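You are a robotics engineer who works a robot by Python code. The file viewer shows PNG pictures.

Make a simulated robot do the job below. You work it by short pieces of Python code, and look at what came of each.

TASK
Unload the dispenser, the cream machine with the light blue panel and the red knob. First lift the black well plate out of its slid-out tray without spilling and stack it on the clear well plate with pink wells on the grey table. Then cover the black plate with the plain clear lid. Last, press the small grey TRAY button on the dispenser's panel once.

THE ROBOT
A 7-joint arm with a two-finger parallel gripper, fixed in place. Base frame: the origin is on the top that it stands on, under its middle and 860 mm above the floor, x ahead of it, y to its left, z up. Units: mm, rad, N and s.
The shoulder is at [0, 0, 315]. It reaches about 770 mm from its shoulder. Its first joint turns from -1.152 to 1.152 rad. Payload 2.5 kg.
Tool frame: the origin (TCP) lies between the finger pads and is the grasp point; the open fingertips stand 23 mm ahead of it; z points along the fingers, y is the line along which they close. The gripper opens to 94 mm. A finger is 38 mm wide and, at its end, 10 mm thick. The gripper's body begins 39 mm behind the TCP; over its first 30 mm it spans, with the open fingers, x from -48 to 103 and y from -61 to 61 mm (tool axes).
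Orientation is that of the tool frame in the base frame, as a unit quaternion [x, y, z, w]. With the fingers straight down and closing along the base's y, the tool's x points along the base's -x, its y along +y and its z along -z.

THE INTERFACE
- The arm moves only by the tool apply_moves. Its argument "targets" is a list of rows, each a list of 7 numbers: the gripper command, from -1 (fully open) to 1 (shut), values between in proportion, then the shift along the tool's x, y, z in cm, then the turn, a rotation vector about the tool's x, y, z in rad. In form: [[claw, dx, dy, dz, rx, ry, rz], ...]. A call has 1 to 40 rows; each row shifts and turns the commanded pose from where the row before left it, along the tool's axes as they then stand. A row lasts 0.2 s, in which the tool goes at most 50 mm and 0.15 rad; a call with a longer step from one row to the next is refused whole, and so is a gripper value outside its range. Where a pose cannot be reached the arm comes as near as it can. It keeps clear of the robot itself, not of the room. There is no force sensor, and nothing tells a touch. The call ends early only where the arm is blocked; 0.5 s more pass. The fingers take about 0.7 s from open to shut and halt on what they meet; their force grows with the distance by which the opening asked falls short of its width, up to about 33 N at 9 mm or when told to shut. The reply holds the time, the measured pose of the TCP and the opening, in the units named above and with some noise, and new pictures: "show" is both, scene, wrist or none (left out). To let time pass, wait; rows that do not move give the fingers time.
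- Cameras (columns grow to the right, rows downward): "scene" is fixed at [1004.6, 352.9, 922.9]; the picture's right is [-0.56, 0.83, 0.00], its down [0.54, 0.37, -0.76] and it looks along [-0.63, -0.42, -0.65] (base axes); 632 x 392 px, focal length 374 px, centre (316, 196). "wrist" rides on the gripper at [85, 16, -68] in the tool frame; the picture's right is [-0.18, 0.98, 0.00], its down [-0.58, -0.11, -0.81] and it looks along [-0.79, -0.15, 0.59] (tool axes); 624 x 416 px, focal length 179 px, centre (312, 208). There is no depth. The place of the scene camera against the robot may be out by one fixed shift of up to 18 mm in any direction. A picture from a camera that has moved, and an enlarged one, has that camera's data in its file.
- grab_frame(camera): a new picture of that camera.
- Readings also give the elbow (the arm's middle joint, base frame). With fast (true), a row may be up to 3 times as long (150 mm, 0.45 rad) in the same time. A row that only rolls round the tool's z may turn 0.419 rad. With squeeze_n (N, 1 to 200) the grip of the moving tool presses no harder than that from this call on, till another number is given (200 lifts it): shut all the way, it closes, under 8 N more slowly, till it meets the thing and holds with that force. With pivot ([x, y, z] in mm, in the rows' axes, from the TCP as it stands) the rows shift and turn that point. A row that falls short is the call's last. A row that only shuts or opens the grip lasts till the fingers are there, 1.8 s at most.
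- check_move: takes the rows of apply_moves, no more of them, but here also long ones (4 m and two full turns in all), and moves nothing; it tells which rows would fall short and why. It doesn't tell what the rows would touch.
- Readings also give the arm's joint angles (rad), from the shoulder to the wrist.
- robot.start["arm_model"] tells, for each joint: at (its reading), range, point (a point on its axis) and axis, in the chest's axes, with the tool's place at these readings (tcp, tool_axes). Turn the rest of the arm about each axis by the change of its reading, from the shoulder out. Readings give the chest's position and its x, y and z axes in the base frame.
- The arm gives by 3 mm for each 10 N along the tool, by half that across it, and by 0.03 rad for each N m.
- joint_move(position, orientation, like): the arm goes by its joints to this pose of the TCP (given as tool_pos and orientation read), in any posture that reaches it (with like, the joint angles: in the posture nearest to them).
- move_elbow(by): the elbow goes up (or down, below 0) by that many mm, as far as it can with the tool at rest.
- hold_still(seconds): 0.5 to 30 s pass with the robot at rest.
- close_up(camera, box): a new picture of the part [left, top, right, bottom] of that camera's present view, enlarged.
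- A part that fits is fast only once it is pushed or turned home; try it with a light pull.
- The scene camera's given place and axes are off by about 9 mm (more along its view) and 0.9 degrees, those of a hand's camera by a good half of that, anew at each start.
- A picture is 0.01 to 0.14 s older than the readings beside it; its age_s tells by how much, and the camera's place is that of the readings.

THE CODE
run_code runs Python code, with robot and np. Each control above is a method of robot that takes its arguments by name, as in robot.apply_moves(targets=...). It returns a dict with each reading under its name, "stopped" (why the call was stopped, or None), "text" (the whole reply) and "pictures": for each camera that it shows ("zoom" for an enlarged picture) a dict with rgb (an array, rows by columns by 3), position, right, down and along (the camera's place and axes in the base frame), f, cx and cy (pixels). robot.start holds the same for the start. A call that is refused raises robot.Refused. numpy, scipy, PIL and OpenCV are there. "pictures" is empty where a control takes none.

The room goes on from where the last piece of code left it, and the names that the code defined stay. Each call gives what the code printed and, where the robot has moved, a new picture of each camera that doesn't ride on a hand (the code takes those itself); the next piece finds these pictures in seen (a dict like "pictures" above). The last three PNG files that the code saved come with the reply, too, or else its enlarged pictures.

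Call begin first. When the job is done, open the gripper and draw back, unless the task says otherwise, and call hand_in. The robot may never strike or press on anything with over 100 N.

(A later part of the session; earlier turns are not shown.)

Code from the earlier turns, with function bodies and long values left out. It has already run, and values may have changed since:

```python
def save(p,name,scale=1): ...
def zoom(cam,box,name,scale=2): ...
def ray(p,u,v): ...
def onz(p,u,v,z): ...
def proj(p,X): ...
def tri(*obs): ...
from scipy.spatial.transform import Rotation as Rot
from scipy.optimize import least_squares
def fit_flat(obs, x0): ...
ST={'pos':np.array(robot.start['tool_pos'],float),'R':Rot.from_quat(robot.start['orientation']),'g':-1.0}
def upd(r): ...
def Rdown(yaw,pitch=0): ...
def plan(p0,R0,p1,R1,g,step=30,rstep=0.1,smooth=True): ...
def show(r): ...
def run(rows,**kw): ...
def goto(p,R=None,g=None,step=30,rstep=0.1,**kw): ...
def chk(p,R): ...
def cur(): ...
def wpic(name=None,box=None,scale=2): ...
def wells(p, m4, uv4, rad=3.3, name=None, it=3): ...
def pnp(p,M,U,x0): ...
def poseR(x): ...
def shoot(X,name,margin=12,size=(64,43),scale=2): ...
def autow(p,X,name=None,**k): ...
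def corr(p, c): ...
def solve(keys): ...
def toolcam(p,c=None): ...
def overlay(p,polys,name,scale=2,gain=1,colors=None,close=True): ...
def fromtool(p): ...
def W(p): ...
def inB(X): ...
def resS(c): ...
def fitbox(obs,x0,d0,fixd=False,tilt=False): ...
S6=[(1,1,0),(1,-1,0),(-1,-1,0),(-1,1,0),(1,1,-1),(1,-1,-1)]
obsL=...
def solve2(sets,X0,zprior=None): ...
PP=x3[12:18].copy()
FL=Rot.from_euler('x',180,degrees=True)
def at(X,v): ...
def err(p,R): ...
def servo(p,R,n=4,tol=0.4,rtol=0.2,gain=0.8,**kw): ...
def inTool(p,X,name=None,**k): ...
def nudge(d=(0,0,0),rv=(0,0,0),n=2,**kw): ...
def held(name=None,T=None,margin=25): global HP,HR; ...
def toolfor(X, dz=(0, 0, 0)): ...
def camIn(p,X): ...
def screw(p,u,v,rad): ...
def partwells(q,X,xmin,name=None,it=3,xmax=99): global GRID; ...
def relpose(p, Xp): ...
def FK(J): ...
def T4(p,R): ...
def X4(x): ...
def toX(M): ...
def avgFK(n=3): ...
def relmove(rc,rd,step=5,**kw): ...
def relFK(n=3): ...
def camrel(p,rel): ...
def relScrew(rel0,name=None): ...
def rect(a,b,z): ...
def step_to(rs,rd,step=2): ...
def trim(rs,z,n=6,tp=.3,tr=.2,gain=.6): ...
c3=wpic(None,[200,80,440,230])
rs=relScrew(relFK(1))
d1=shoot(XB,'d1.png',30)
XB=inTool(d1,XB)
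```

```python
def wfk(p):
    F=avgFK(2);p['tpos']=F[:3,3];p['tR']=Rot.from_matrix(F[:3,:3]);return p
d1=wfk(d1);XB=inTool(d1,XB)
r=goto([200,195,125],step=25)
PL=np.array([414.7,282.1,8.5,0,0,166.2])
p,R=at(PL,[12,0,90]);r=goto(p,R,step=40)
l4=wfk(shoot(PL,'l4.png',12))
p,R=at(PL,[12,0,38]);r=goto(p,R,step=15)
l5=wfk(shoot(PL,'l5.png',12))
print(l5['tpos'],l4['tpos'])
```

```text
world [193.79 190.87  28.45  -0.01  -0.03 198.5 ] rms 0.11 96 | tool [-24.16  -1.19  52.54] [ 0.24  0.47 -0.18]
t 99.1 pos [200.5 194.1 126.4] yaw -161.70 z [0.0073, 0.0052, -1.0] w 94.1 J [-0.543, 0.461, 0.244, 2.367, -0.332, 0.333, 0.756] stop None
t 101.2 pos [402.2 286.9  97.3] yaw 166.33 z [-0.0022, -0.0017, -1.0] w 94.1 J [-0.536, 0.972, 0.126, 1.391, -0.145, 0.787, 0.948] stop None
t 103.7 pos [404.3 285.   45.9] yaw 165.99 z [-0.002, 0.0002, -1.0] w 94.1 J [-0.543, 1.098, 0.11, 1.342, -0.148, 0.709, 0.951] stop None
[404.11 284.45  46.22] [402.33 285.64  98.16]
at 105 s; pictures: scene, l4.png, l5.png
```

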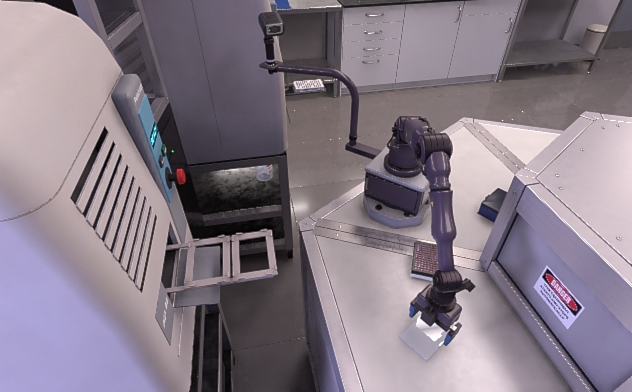

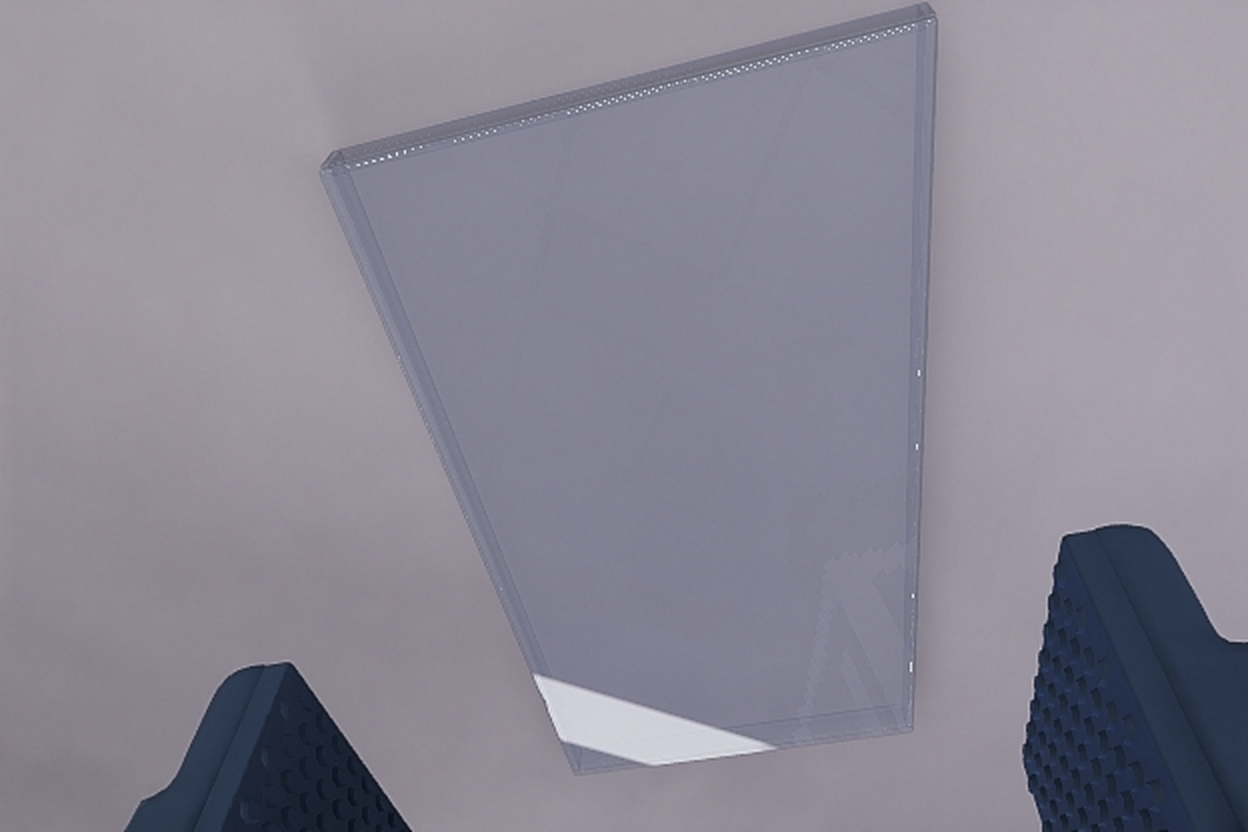

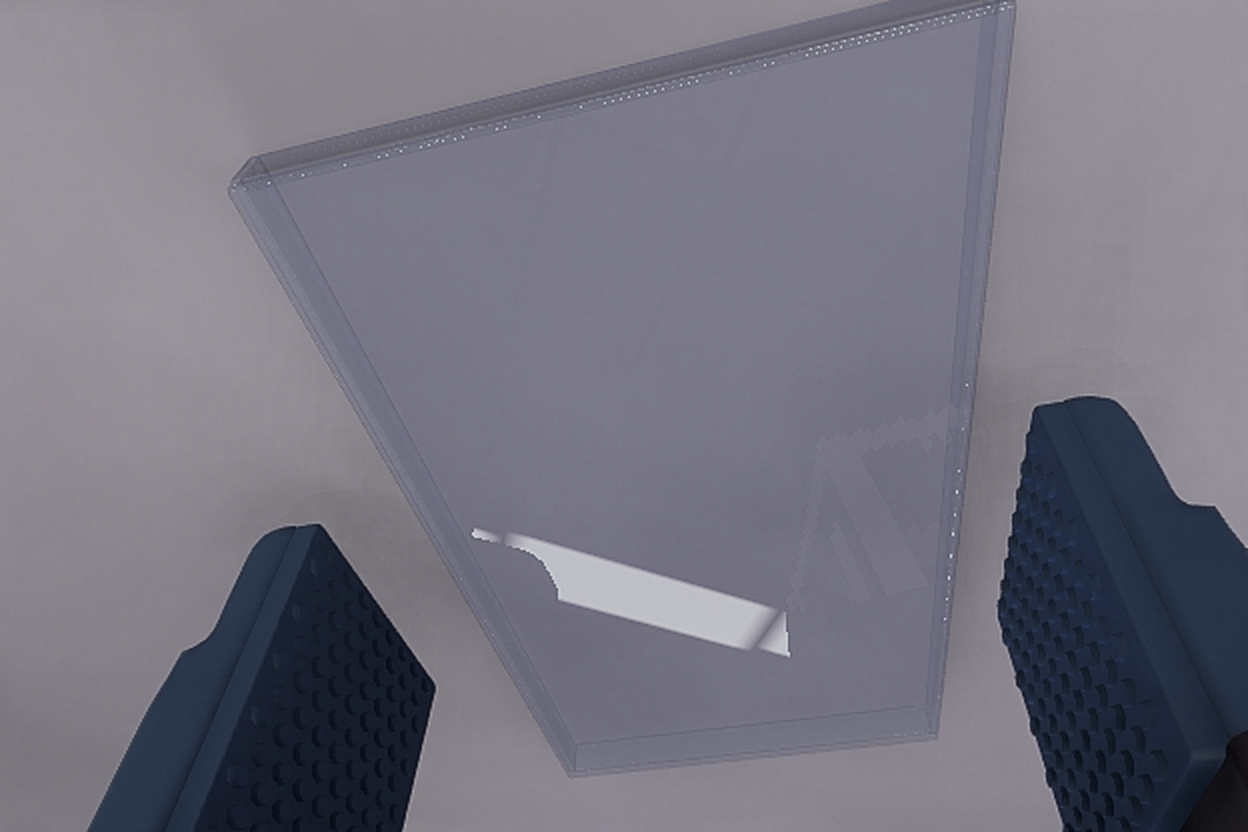

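```python
o4=[(W(l4),s,u) for s,u in zip(S6,[(319,171),(938,17),(913,731),(576,776),(333,151),(927,2)])]
o5=[(W(l5),s,u) for s,u in zip(S6,[(227,192),(1017,4),(938,739),(568,778),(251,157)])]
PL,DL=fitbox(o4+o5,PL,[127.8,85.5,9])
fitbox(o4,PL,[127.76,85.48,9],fixd=True);fitbox(o5,PL,[127.76,85.48,9],fixd=True)
fitbox(o4,PL,[127.76,85.48,9],fixd=True,tilt=True);fitbox(o5,PL,[127.76,85.48,9],fixd=True,tilt=True)
for k in (0,6): fitbox(obsL[k:k+6],PL,[127.76,85.48,9],fixd=True)
```

```text
[416.56 281.92   5.82 166.23 132.29  89.03   9.41   0.     0.  ] rms 1.0325936588180515
[413.79 283.37  11.18 166.32 127.76  85.48   9.     0.     0.  ] rms 0.15145818300289493
[413.07 283.36  10.17 166.2  127.76  85.48   9.     0.     0.  ] rms 0.6290322271283404
[413.8  283.38  11.16 166.31 127.76  85.48   9.     0.08  -0.05] rms 0.14127718349856594
[413.06 283.4   10.09 166.2  127.76  85.48   9.     0.    -0.34] rms 0.4811218221916889
[412.5  283.72  12.51 166.21 127.76  85.48   9.     0.     0.  ] rms 0.41972750469490017
[413.6  282.01  12.29 166.16 127.76  85.48   9.     0.     0.  ] rms 0.3982072167186599
at 105 s; pictures: none, as the robot has not moved
```

```python
DL=np.array([129,86.3,9.1])
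PL,_=fitbox(o4+o5,PL,DL,fixd=True)
def gotoFK(p,R,step=5,n=2,**kw):
    F=avgFK(n);return run(plan(F[:3,3],Rot.from_matrix(F[:3,:3]),p,R,ST['g'],step,.05)+[[ST['g'],0,0,0,0,0,0]],**kw)
p,R=at(PL,[12,0,24]);gotoFK(p,R);print(toX(np.linalg.inv(X4(PL))@avgFK()))
p,R=at(PL,[12,0,16.3]);gotoFK(p,R,3);print(toX(np.linalg.inv(X4(PL))@avgFK()))
l6=wfk(wpic(None,[170,40,470,240]))
def box(X,d): return [poseR(X).apply(rect(d[0]/2,d[1]/2,z))+X[:3] for z in(0,-d[2])]
overlay(W(l6),box(PL,DL)[:1],'l6.png',2,1.2)
zs4=zoom('scene',[385,295,475,365],'zs4.png')
```

```text
[414.26 282.95   9.32 166.22 129.    86.3    9.1    0.     0.  ] rms 1.2662411326897312
t 106.9 pos [402.7 285.3  33.3] yaw 165.99 z [0.0002, 0.002, -1.0] w 94.1 J [-0.55, 1.131, 0.106, 1.326, -0.148, 0.691, 0.953] stop None
[ 11.45  -0.7   24.11 179.89  -0.03  -0.18]
t 110.5 pos [403.6 285.6  26.6] yaw 166.45 z [0.0022, 0.0018, -1.0] w 94.1 J [-0.55, 1.148, 0.106, 1.323, -0.152, 0.679, 0.948] stop None
[ 12.5    0.51  16.36 179.98  -0.08   0.27]
at 113 s; pictures: scene, l6.png, zs4.png
```

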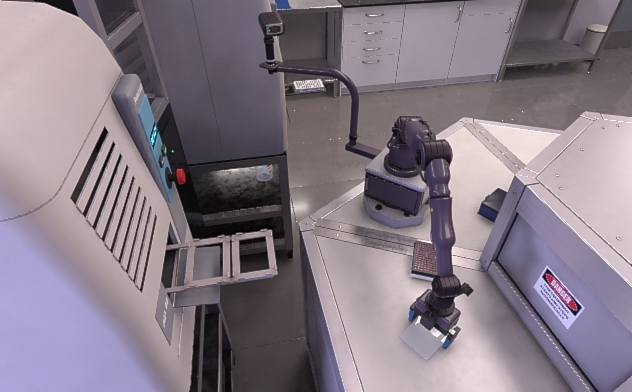

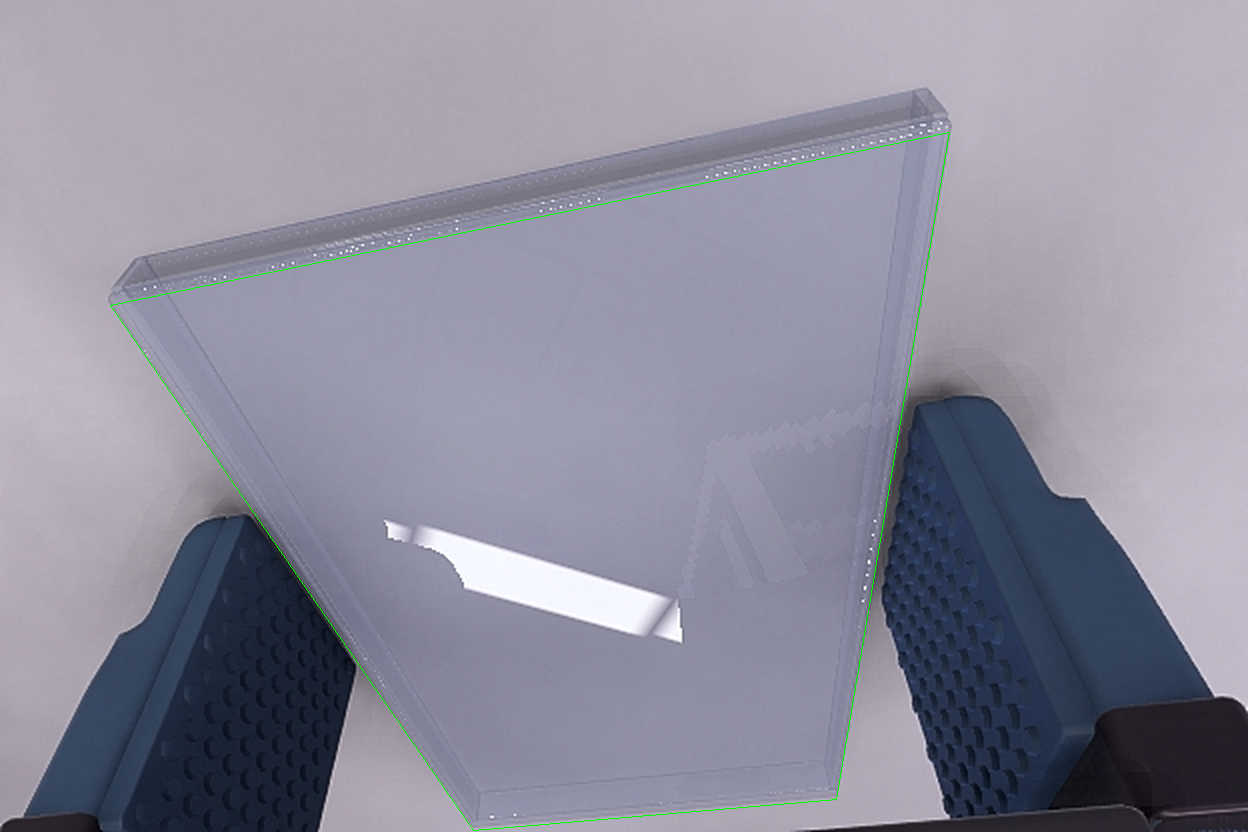

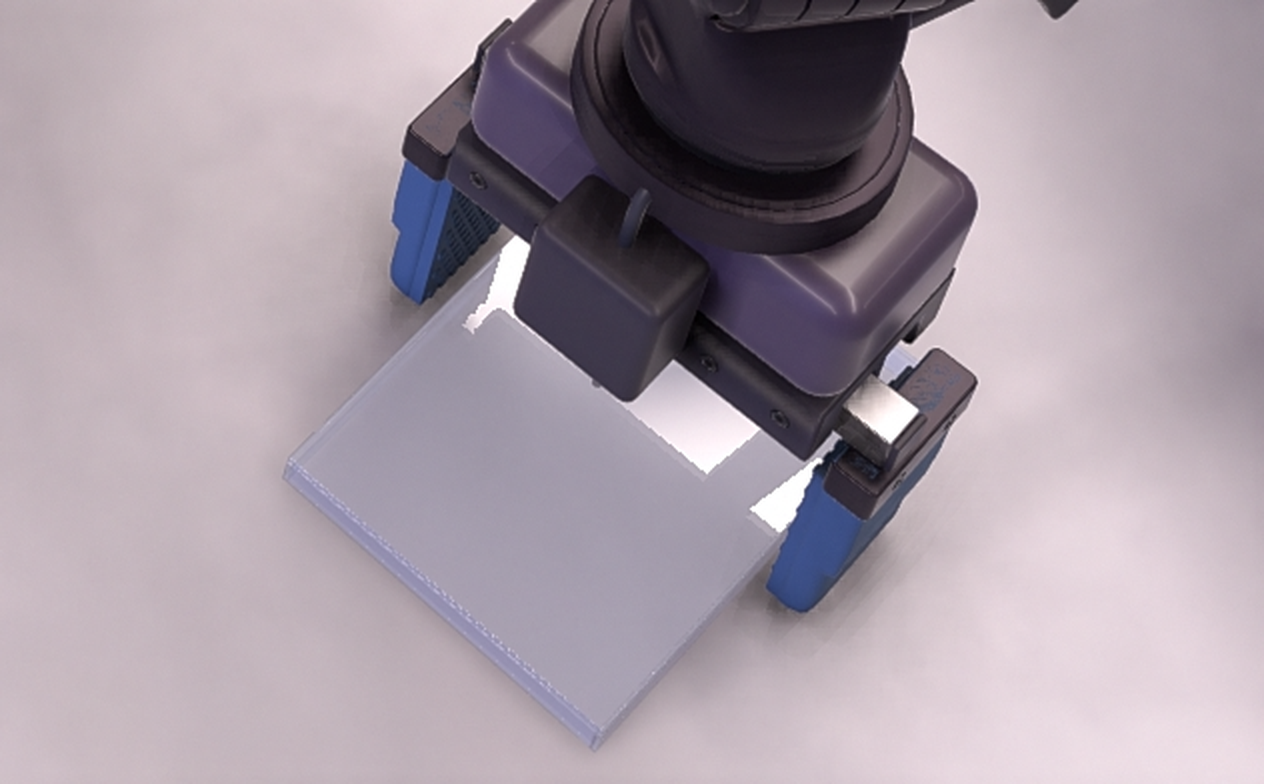

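```python
ST['g']=1.0
r=run([[1,0,0,0,0,0,0]],squeeze_n=7)
r=run([[1,0,0,0,0,0,0]]*3)
r=run([[1,0,0,0,0,0,0]]*4,squeeze_n=14)
nudge([0,0,-10],n=4)
nudge([0,0,-30],n=3)
h1=wfk(wpic('h1.png',[170,45,470,245]))
h2=wpic('h2.png',[180,85,260,138]);h3=wpic('h3.png',[350,50,430,103])
```

```text
t 113.8 pos [403.7 285.6  26.7] yaw 166.56 z [0.0035, -0.0044, -1.0] w 87.9 J [-0.555, 1.147, 0.099, 1.323, -0.155, 0.679, 0.953] stop None
t 114.5 pos [403.7 285.6  26.6] yaw 166.56 z [0.0018, -0.0022, -1.0] w 87.9 J [-0.555, 1.148, 0.099, 1.323, -0.155, 0.679, 0.953] stop None
t 115.4 pos [403.7 285.6  26.6] yaw 166.56 z [0.0018, -0.0022, -1.0] w 87.8 J [-0.555, 1.148, 0.099, 1.321, -0.155, 0.681, 0.953] stop None
t 116.5 pos [402.6 284.9  34.9] yaw 166.56 z [0.0018, -0.0022, -1.0] w 87.8 J [-0.553, 1.122, 0.101, 1.337, -0.152, 0.691, 0.951] stop None
t 117.6 pos [401.6 284.5  66.5] yaw 166.56 z [0.0018, -0.0022, -1.0] w 87.8 J [-0.531, 1.045, 0.14, 1.375, -0.188, 0.735, 0.976] stop None
at 119 s; pictures: scene, h1.png, h2.png, h3.png
```

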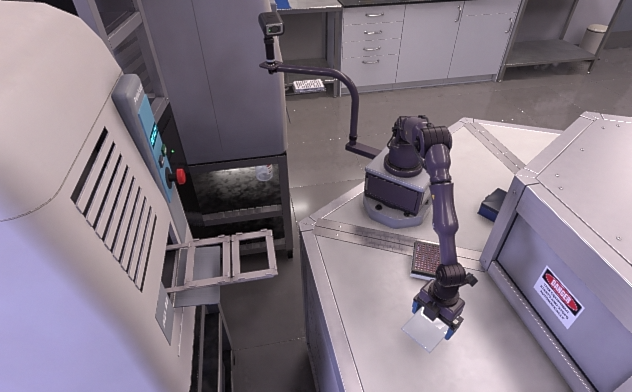

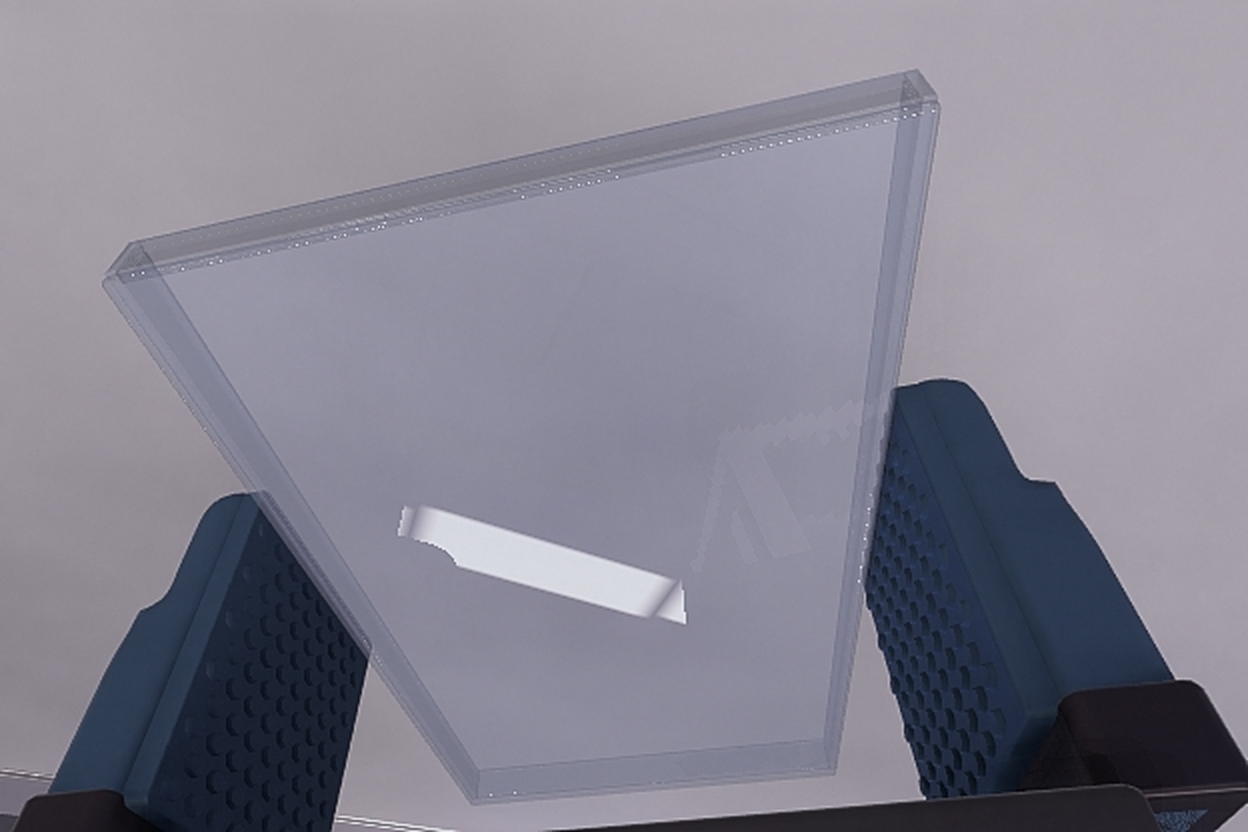

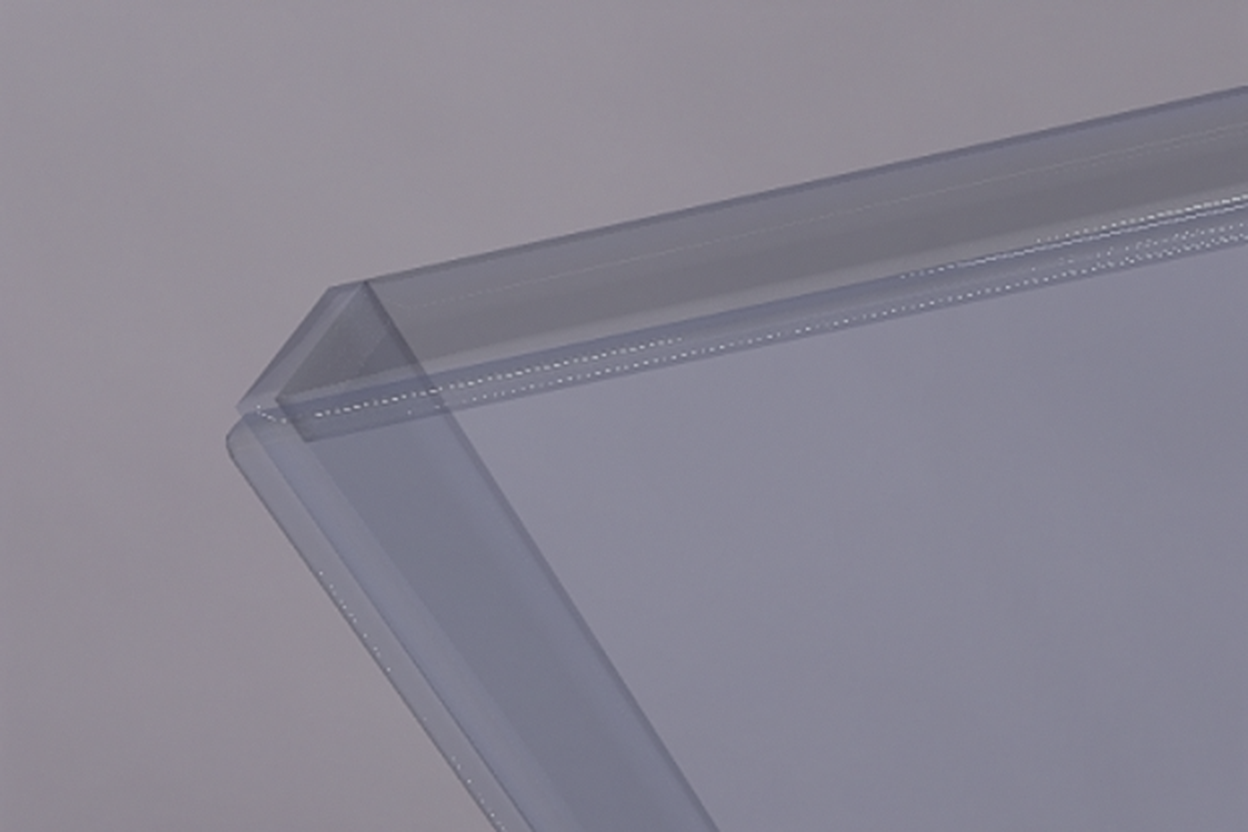

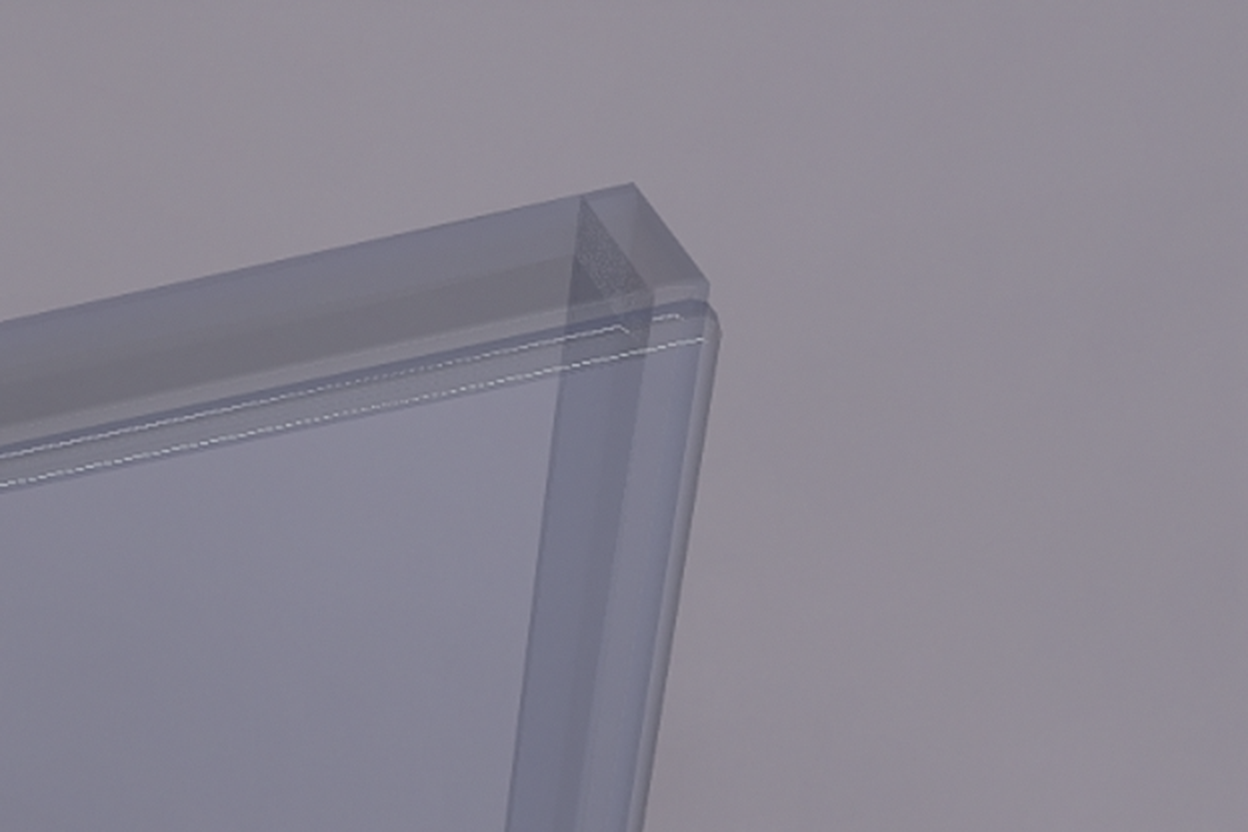

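```python
def idcam(p):
    q=dict(p);q['tpos']=np.zeros(3);q['tR']=FL;return W(q)   # frame: tool turned upright
def fitlid(pts):
    def res(x):
        X=x[:6];L,Hh,t=x[6:9];out=[]
        for p,(sx,sy,sz,ix,iy),uv in pts:
            P=poseR(X).apply([sx*(L/2-ix*t),sy*(44-iy*t),sz*Hh])+X[:3]
            out.append((proj(idcam(p),P)-np.array(uv)/2)/(p['f']/179.4*.25))
        return np.r_[np.concatenate(out),(L-130.3)/.5,(X[3]+.1)/.4,X[4]/.4]
    s=least_squares(res,[-12,0,-17,0,0,0,130.3,9,2]);print(s.x,s.cost,s.fun.round(1));return s.x
pts=[(h2,(1,1,-1,0,0),(330,288)),(h3,(1,-1,-1,0,0),(634,182)),(h2,(1,1,0,0,0),(221,449)),(h3,(1,-1,0,0,0),(724,328)),
 (h1,(-1,1,0,0,0),(471,807)),(h1,(-1,-1,0,0,0),(836,775)),(h1,(-1,1,-1,1,1),(480,771)),(h1,(-1,-1,-1,1,1),(823,739)),(h2,(1,1,-1,0,1),(367,280)),(h3,(1,-1,-1,0,1),(582,195))]
xl=fitlid(pts)
HP=FL.inv().apply(xl[:3]);HR=FL.inv()*poseR(xl)*FL;DL=np.array([xl[6],88,xl[7]]);print(HP,HR.as_rotvec(degrees=True))
r=goto(ST['pos']+[0,0,50],step=25)
p,R=toolfor(XB,[0,0,45]);r=goto(p+[0,0,25],R,step=25,rstep=.07)
p,R=toolfor(XB,[0,0,25]);gotoFK(p,R,10)
e1=wfk(wpic('e1.png',[170,45,470,245]))
X=inTool(e1,XB,'re.png');rel=relpose(e1,X);print(rel)
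```

```text
[-13.47   0.42 -17.76  -0.18  -0.25   0.05 130.95   9.68   1.18] 12.486183405286914 [ 1.2  0.7 -1.3  1.5 -1.6 -0.8  1.3 -2.2  0.8 -0.1 -0.1  1.  -1.5 -1.   0.4 -0.9  0.3  0.8  0.1  0.8  1.3 -0.2 -0.6]
[-13.47  -0.42  17.76] [-0.18  0.25 -0.05]
t 119.6 pos [401.6 285.  117.3] yaw 166.56 z [0.0018, -0.0022, -1.0] w 87.8 J [-0.524, 0.929, 0.15, 1.408, -0.171, 0.819, 0.967] stop None
t 122.9 pos [182.4 188.3 115.9] yaw -161.70 z [0.0029, -0.0056, -1.0] w 87.8 J [-0.63, 0.476, 0.188, 2.421, -0.354, 0.269, 0.82] stop None
t 125.5 pos [178.7 186.9  70.5] yaw -161.70 z [0.0029, -0.0056, -1.0] w 87.8 J [-0.757, 0.649, 0.058, 2.396, -0.394, 0.106, 0.876] stop None
world [193.64 190.47  28.75   0.03   0.   198.49] rms 0.13 94 | tool [-14.73  -1.35  42.27] [-0.33  0.1  -0.27]
[ 1.29 -1.08 24.51  0.15 -0.16 -0.23]
at 127 s; pictures: scene, e1.png, re.png
```

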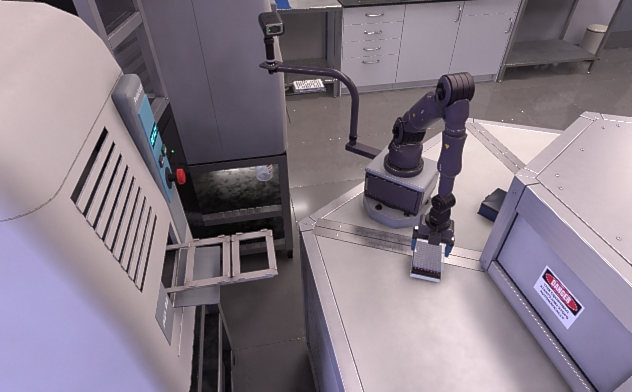

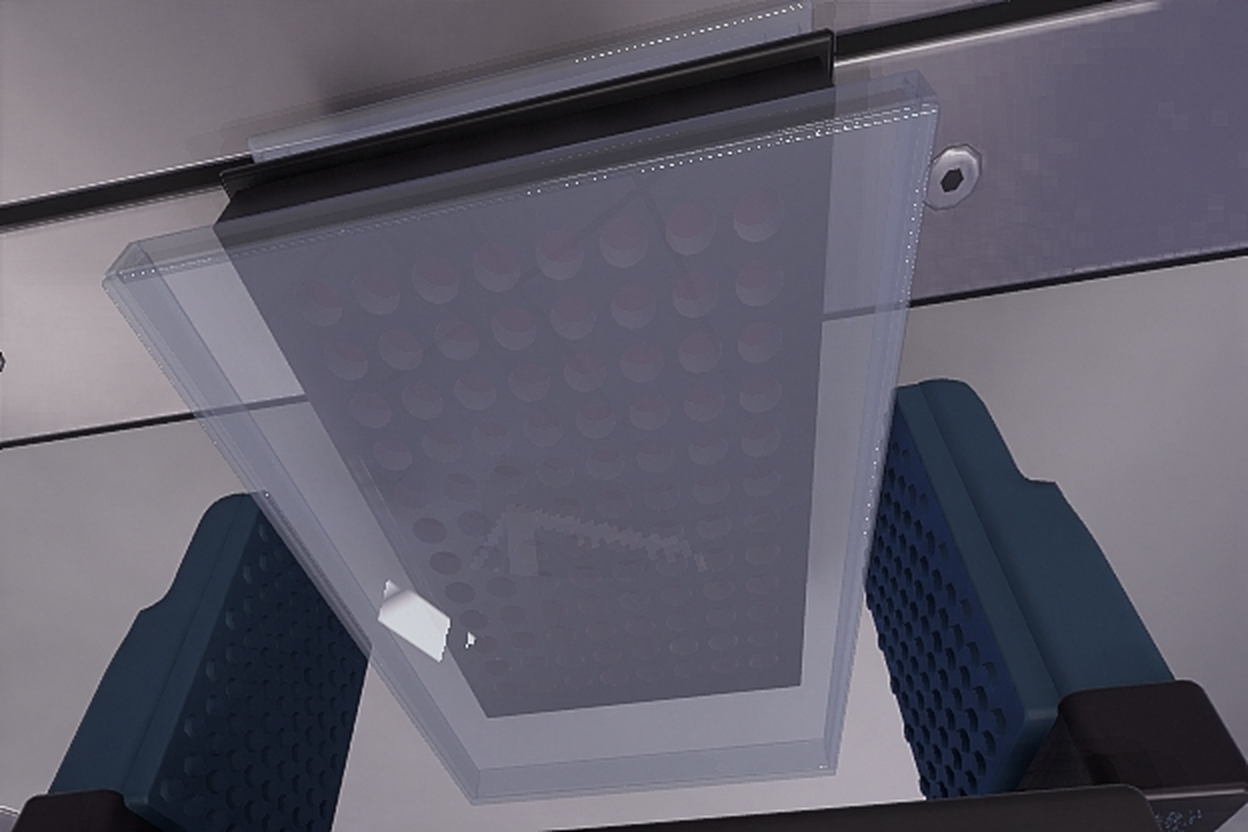

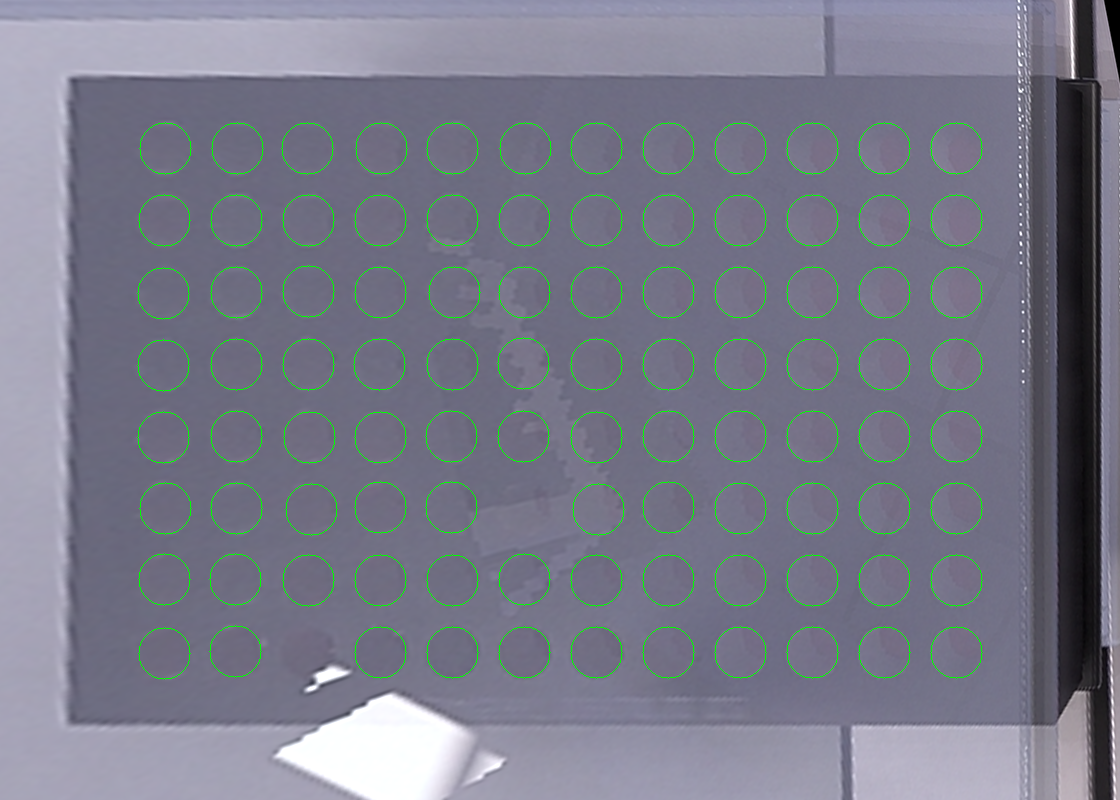

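```python
HP[1]=-0.25
def lidrel(name=None):
    p=wfk(wpic(name,[170,45,470,245]));X=inTool(p,XB);rel=relpose(p,X);print('REL',rel);return rel,p,X
rel=relpose(e1,X)
relmove(rel,[0,0,13,0,0,0],4);rel,p,X=lidrel()
for i in range(3):
    if max(abs(rel[0]),abs(rel[1]))<.45 and abs(rel[5])<.3: break
    relmove(rel,rel+(np.array([0,0,12.5,0,0,0])-rel)*[.6,.6,.6,.3,.3,.6],2);rel,p,X=lidrel()
save(p,'e2.png',2)
zs3=zoom('scene',[385,225,470,290],'zs3.png')
```

```text
t 127.8 pos [181.3 185.   57.4] yaw -161.24 z [0.0099, 0.0016, -1.0] w 87.8 J [-0.782, 0.7, 0.019, 2.388, -0.405, 0.052, 0.873] stop None
world [193.42 189.99  28.56   0.12  -0.07 198.51] rms 0.14 94 | tool [-13.18   1.19  29.28] [-0.15  0.58  0.26]
REL [-0.18  1.41 11.53 -0.03  0.33  0.31]
t 129.3 pos [180.3 186.5  59.1] yaw -161.24 z [0.0099, 0.0016, -1.0] w 87.8 J [-0.782, 0.696, 0.024, 2.384, -0.403, 0.059, 0.874] stop None
world [193.61 190.73  28.76   0.01   0.04 198.56] rms 0.17 95 | tool [-12.55  -0.24  30.32] [-0.19  0.54  0.25]
REL [-0.8  -0.03 12.57  0.01  0.29  0.29]
t 131.0 pos [179.9 186.1  59. ] yaw -161.58 z [0.002, 0.0003, -1.0] w 87.8 J [-0.764, 0.696, 0.037, 2.382, -0.401, 0.065, 0.871] stop None
world [193.72 190.21  28.86  -0.01   0.03 198.48] rms 0.17 91 | tool [-13.36  -0.05  30.18] [-0.04  0.12 -0.07]
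REL [-0.08  0.19 12.43 -0.14 -0.13 -0.02]
at 132 s; pictures: scene, e2.png, zs3.png
```

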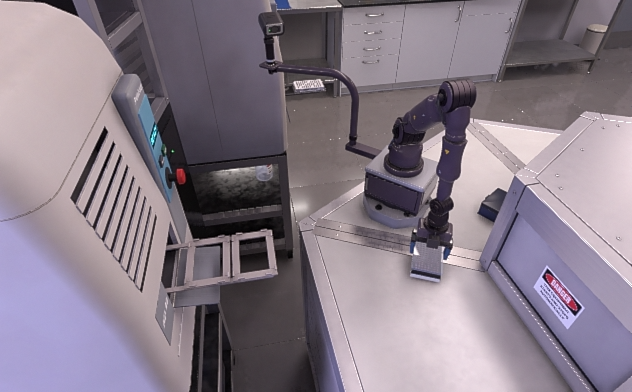

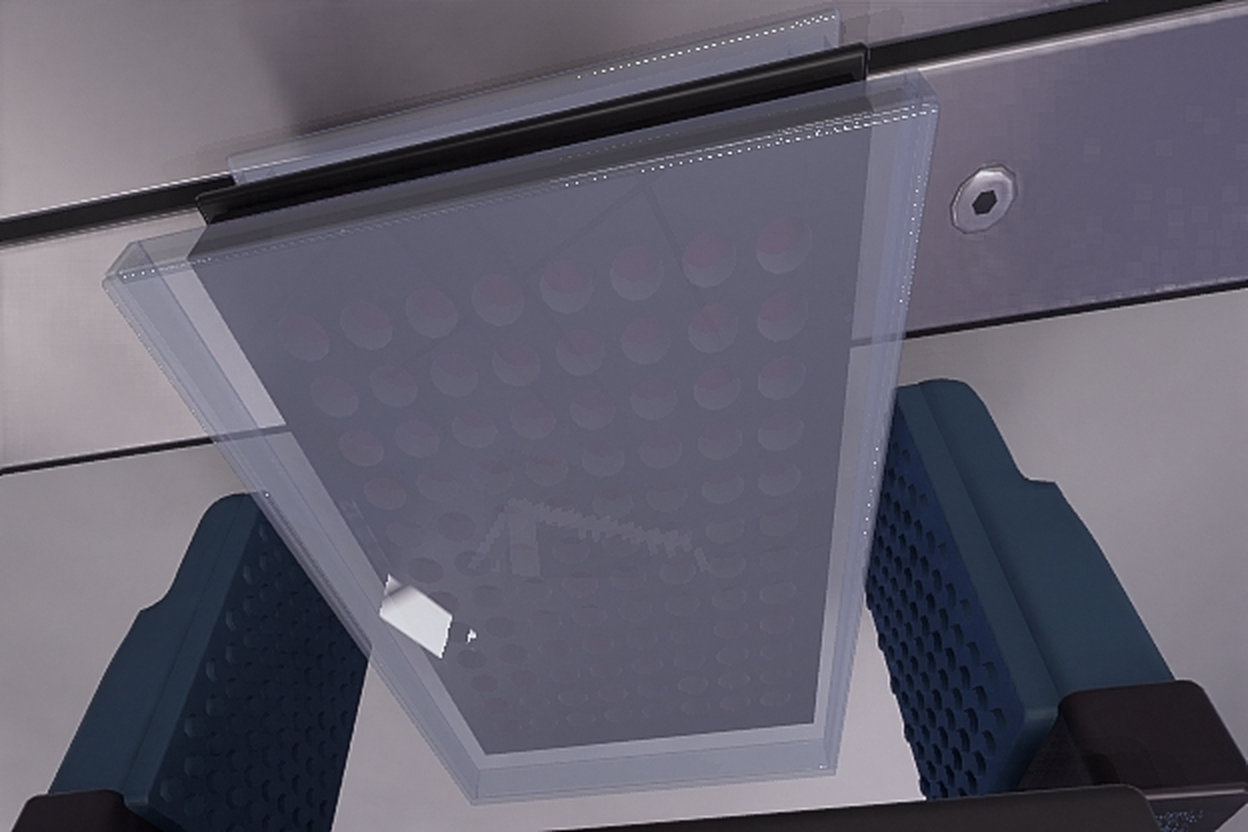

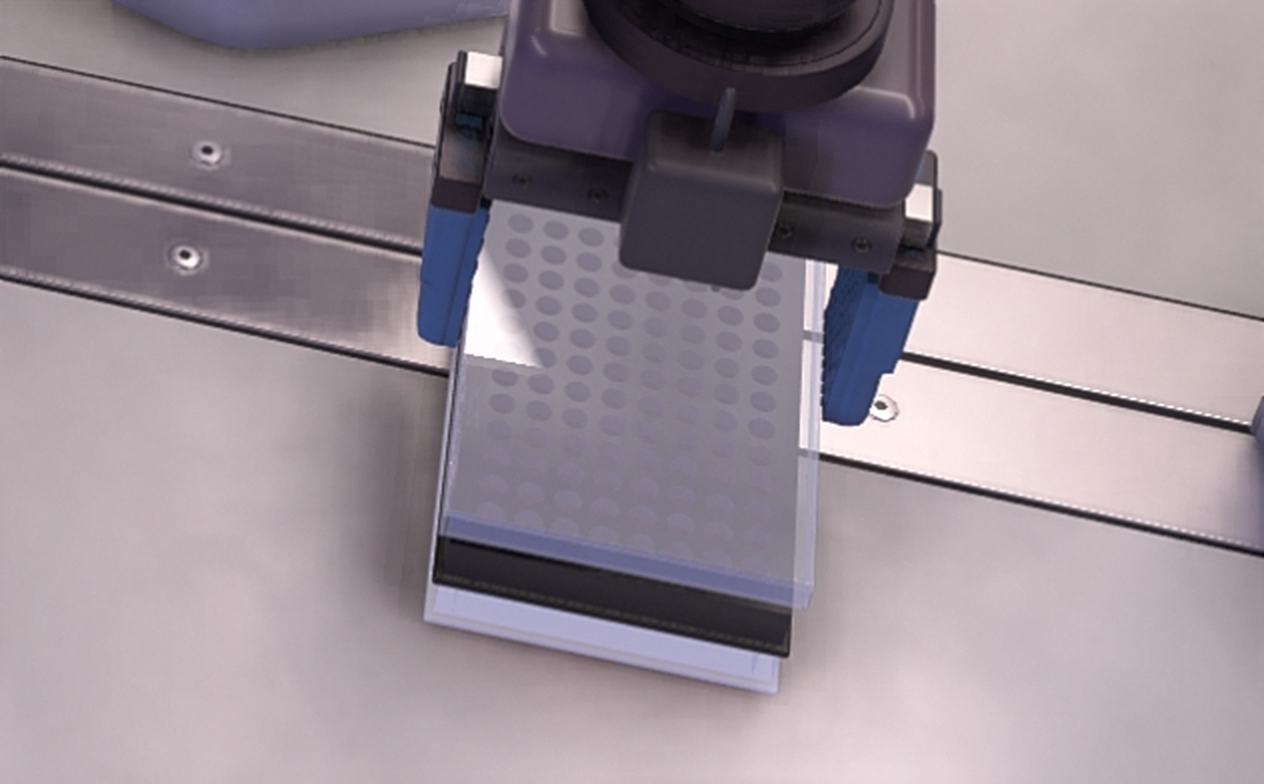

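```python
for dz in (3.0,3.0,2.5,1.5,1.2,1.2):
    z0=rel[2]
    nudge([0,0,dz],n=3);rel,p,X=lidrel()
    if z0-rel[2]<dz*.4 or max(abs(rel[0]),abs(rel[1]))>1.3: break
save(p,'e2.png',2)
zs3=zoom('scene',[385,225,470,290],'zs3.png')
```

```text
t 133.0 pos [181.4 187.2  55.5] yaw -161.58 z [0.002, 0.0003, -1.0] w 87.8 J [-0.77, 0.709, 0.031, 2.377, -0.401, 0.058, 0.871] stop None
world [194.23 190.93  28.77  -0.04   0.13 198.43] rms 0.10 92 | tool [-12.87  -0.19  27.2 ] [-0.01  0.13 -0.06]
REL [-0.58  0.06  9.45 -0.17 -0.12 -0.02]
t 134.9 pos [181.3 188.1  53. ] yaw -161.58 z [0.002, 0.0003, -1.0] w 87.8 J [-0.777, 0.723, 0.024, 2.374, -0.4, 0.047, 0.873] stop None
world [193.55 190.42  28.49   0.04   0.01 198.53] rms 0.14 94 | tool [-13.08  -0.25  23.9 ] [-0.02  0.14 -0.07]
REL [-0.38 -0.01  6.14 -0.16 -0.12 -0.02]
t 136.9 pos [181.4 186.7  50.5] yaw -161.58 z [0.002, 0.0003, -1.0] w 87.8 J [-0.78, 0.73, 0.021, 2.372, -0.4, 0.04, 0.874] stop None
world [193.48 190.08  28.34   0.03  -0.03 198.45] rms 0.12 93 | tool [-13.02  -0.31  22.28] [-0.    0.17 -0.06]
REL [-0.44 -0.06  4.52 -0.18 -0.09 -0.01]
t 138.8 pos [181.  185.8  49.6] yaw -161.58 z [0.002, 0.0003, -1.0] w 87.8 J [-0.784, 0.733, 0.019, 2.372, -0.4, 0.037, 0.874] stop None
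world [193.2  190.53  28.67  -0.01  -0.03 198.61] rms 0.16 90 | tool [-12.99  -0.36  21.21] [-0.03  0.21 -0.07]
REL [-0.47 -0.11  3.45 -0.15 -0.04 -0.02]
t 140.7 pos [181.5 187.6  48.3] yaw -161.58 z [0.002, 0.0003, -1.0] w 87.8 J [-0.785, 0.737, 0.017, 2.37, -0.4, 0.033, 0.874] stop None
world [193.61 190.43  28.77   0.06  -0.01 198.56] rms 0.15 93 | tool [-13.03  -0.35  20.14] [ 0.    0.19 -0.05]
REL [-0.43 -0.1   2.39 -0.18 -0.06 -0.  ]
t 142.6 pos [180.2 186.6  47.1] yaw -161.58 z [0.002, 0.0003, -1.0] w 87.8 J [-0.787, 0.742, 0.016, 2.368, -0.398, 0.031, 0.874] stop None
world [193.47 190.93  28.59  -0.01   0.03 198.52] rms 0.16 91 | tool [-13.05  -0.34  19.1 ] [ 0.    0.15 -0.06]
REL [-0.42 -0.09  1.34 -0.18 -0.1  -0.01]
at 144 s; pictures: scene, e2.png, zs3.png
```

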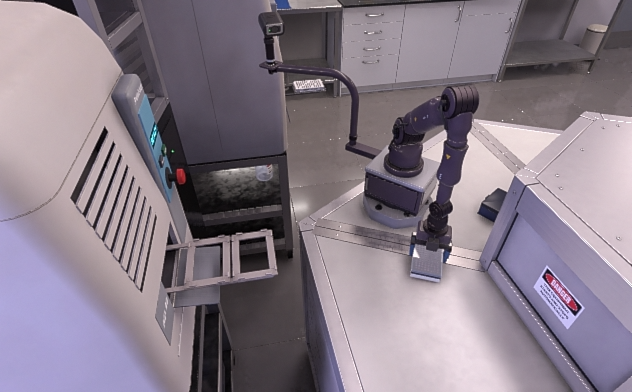

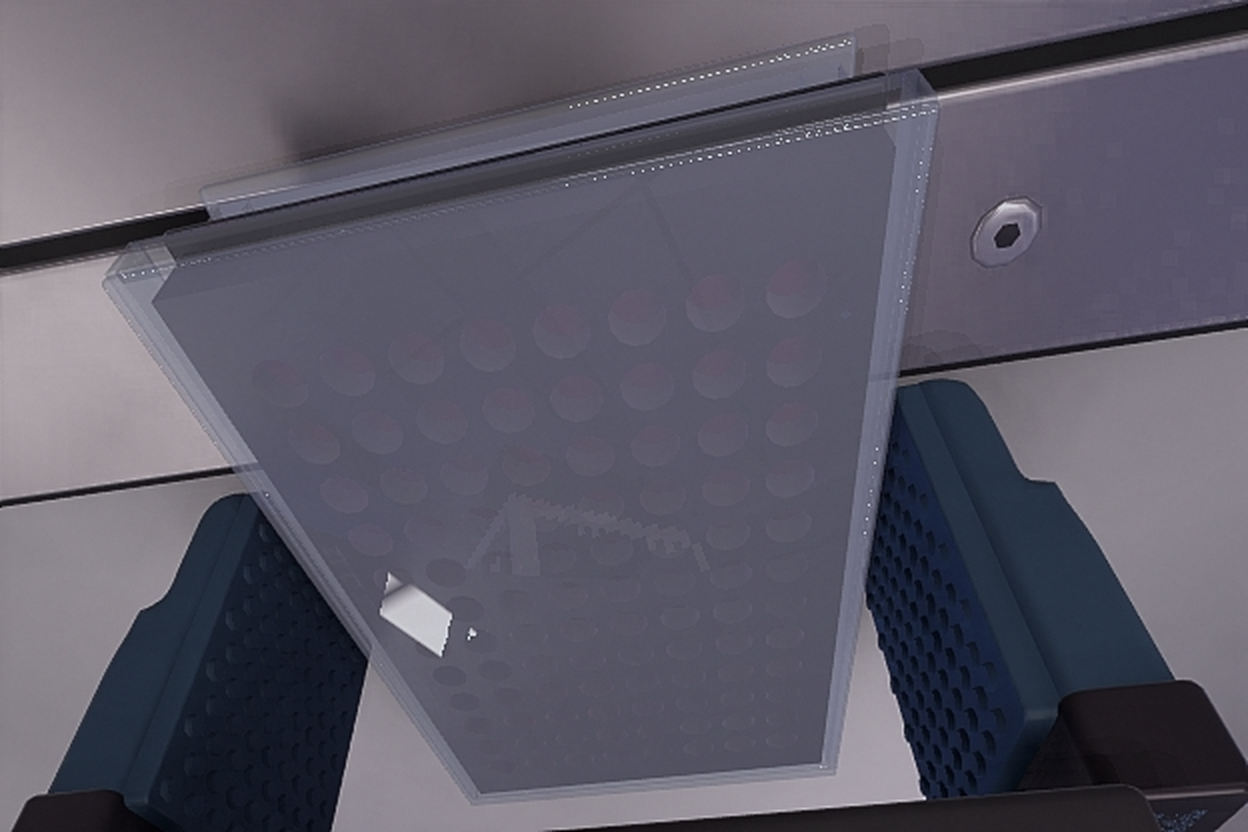

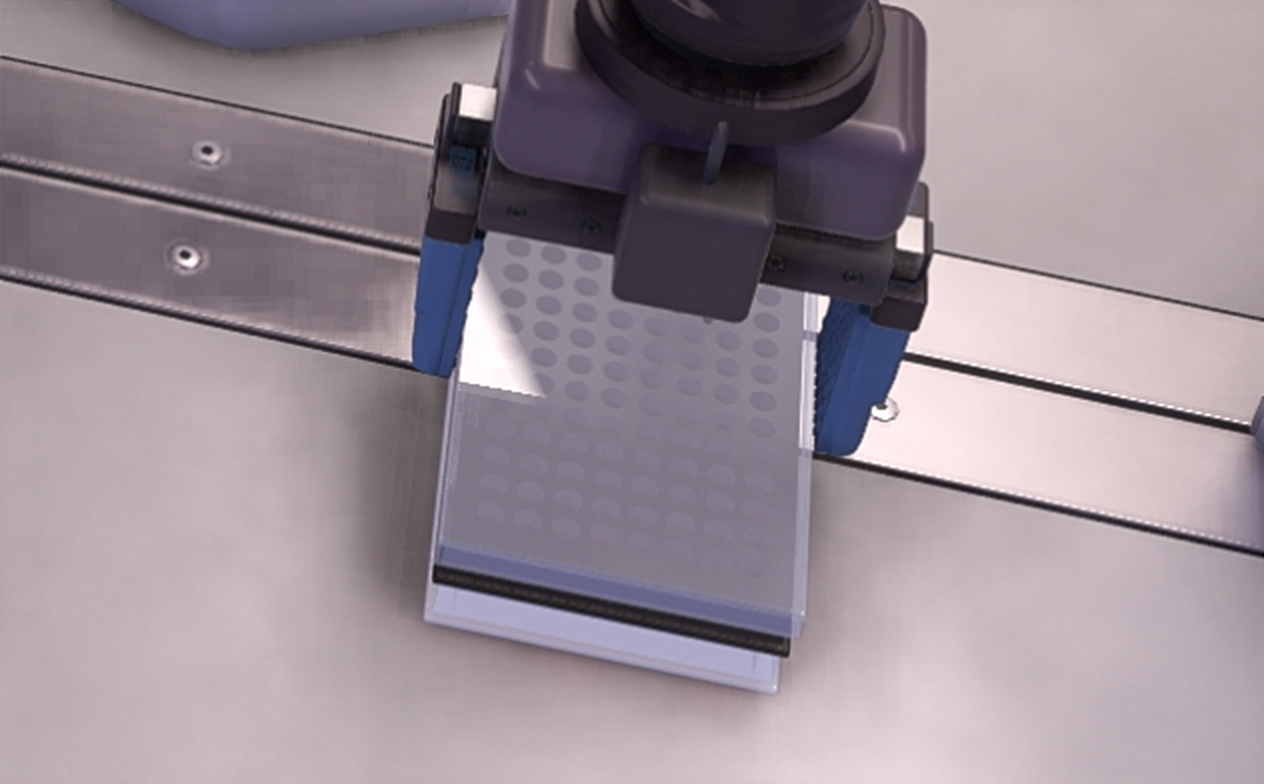

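```python
tot=0
for dz in (1.0,1.0,1.0):
    z0=rel[2]
    nudge([0,0,dz],n=2);tot+=dz;rel,p,X=lidrel()
    if z0-rel[2]<.2 and tot>1.5: break
save(p,'e2.png',2);print(tot)
```

```text
t 144.3 pos [179.1 185.1  46.8] yaw -161.58 z [0.0043, -0.0013, -1.0] w 87.8 J [-0.798, 0.744, 0.009, 2.37, -0.396, 0.028, 0.876] stop None
world [193.22 190.59  28.53  -0.11   0.05 198.57] rms 0.03 94 | tool [-12.97  -0.31  18.38] [-0.28  0.22 -0.11]
REL [-0.5  -0.06  0.63  0.1  -0.04 -0.07]
t 146.0 pos [179.3 185.2  46.7] yaw -161.47 z [0.0066, -0.003, -1.0] w 87.8 J [-0.796, 0.745, 0.009, 2.368, -0.396, 0.028, 0.876] stop None
world [193.13 190.55  28.53  -0.05   0.06 198.56] rms 0.04 94 | tool [-12.87  -0.32  18.38] [-0.22  0.21 -0.11]
REL [-0.6  -0.07  0.62  0.03 -0.04 -0.06]
2.0
at 147 s; pictures: scene, e2.png
```

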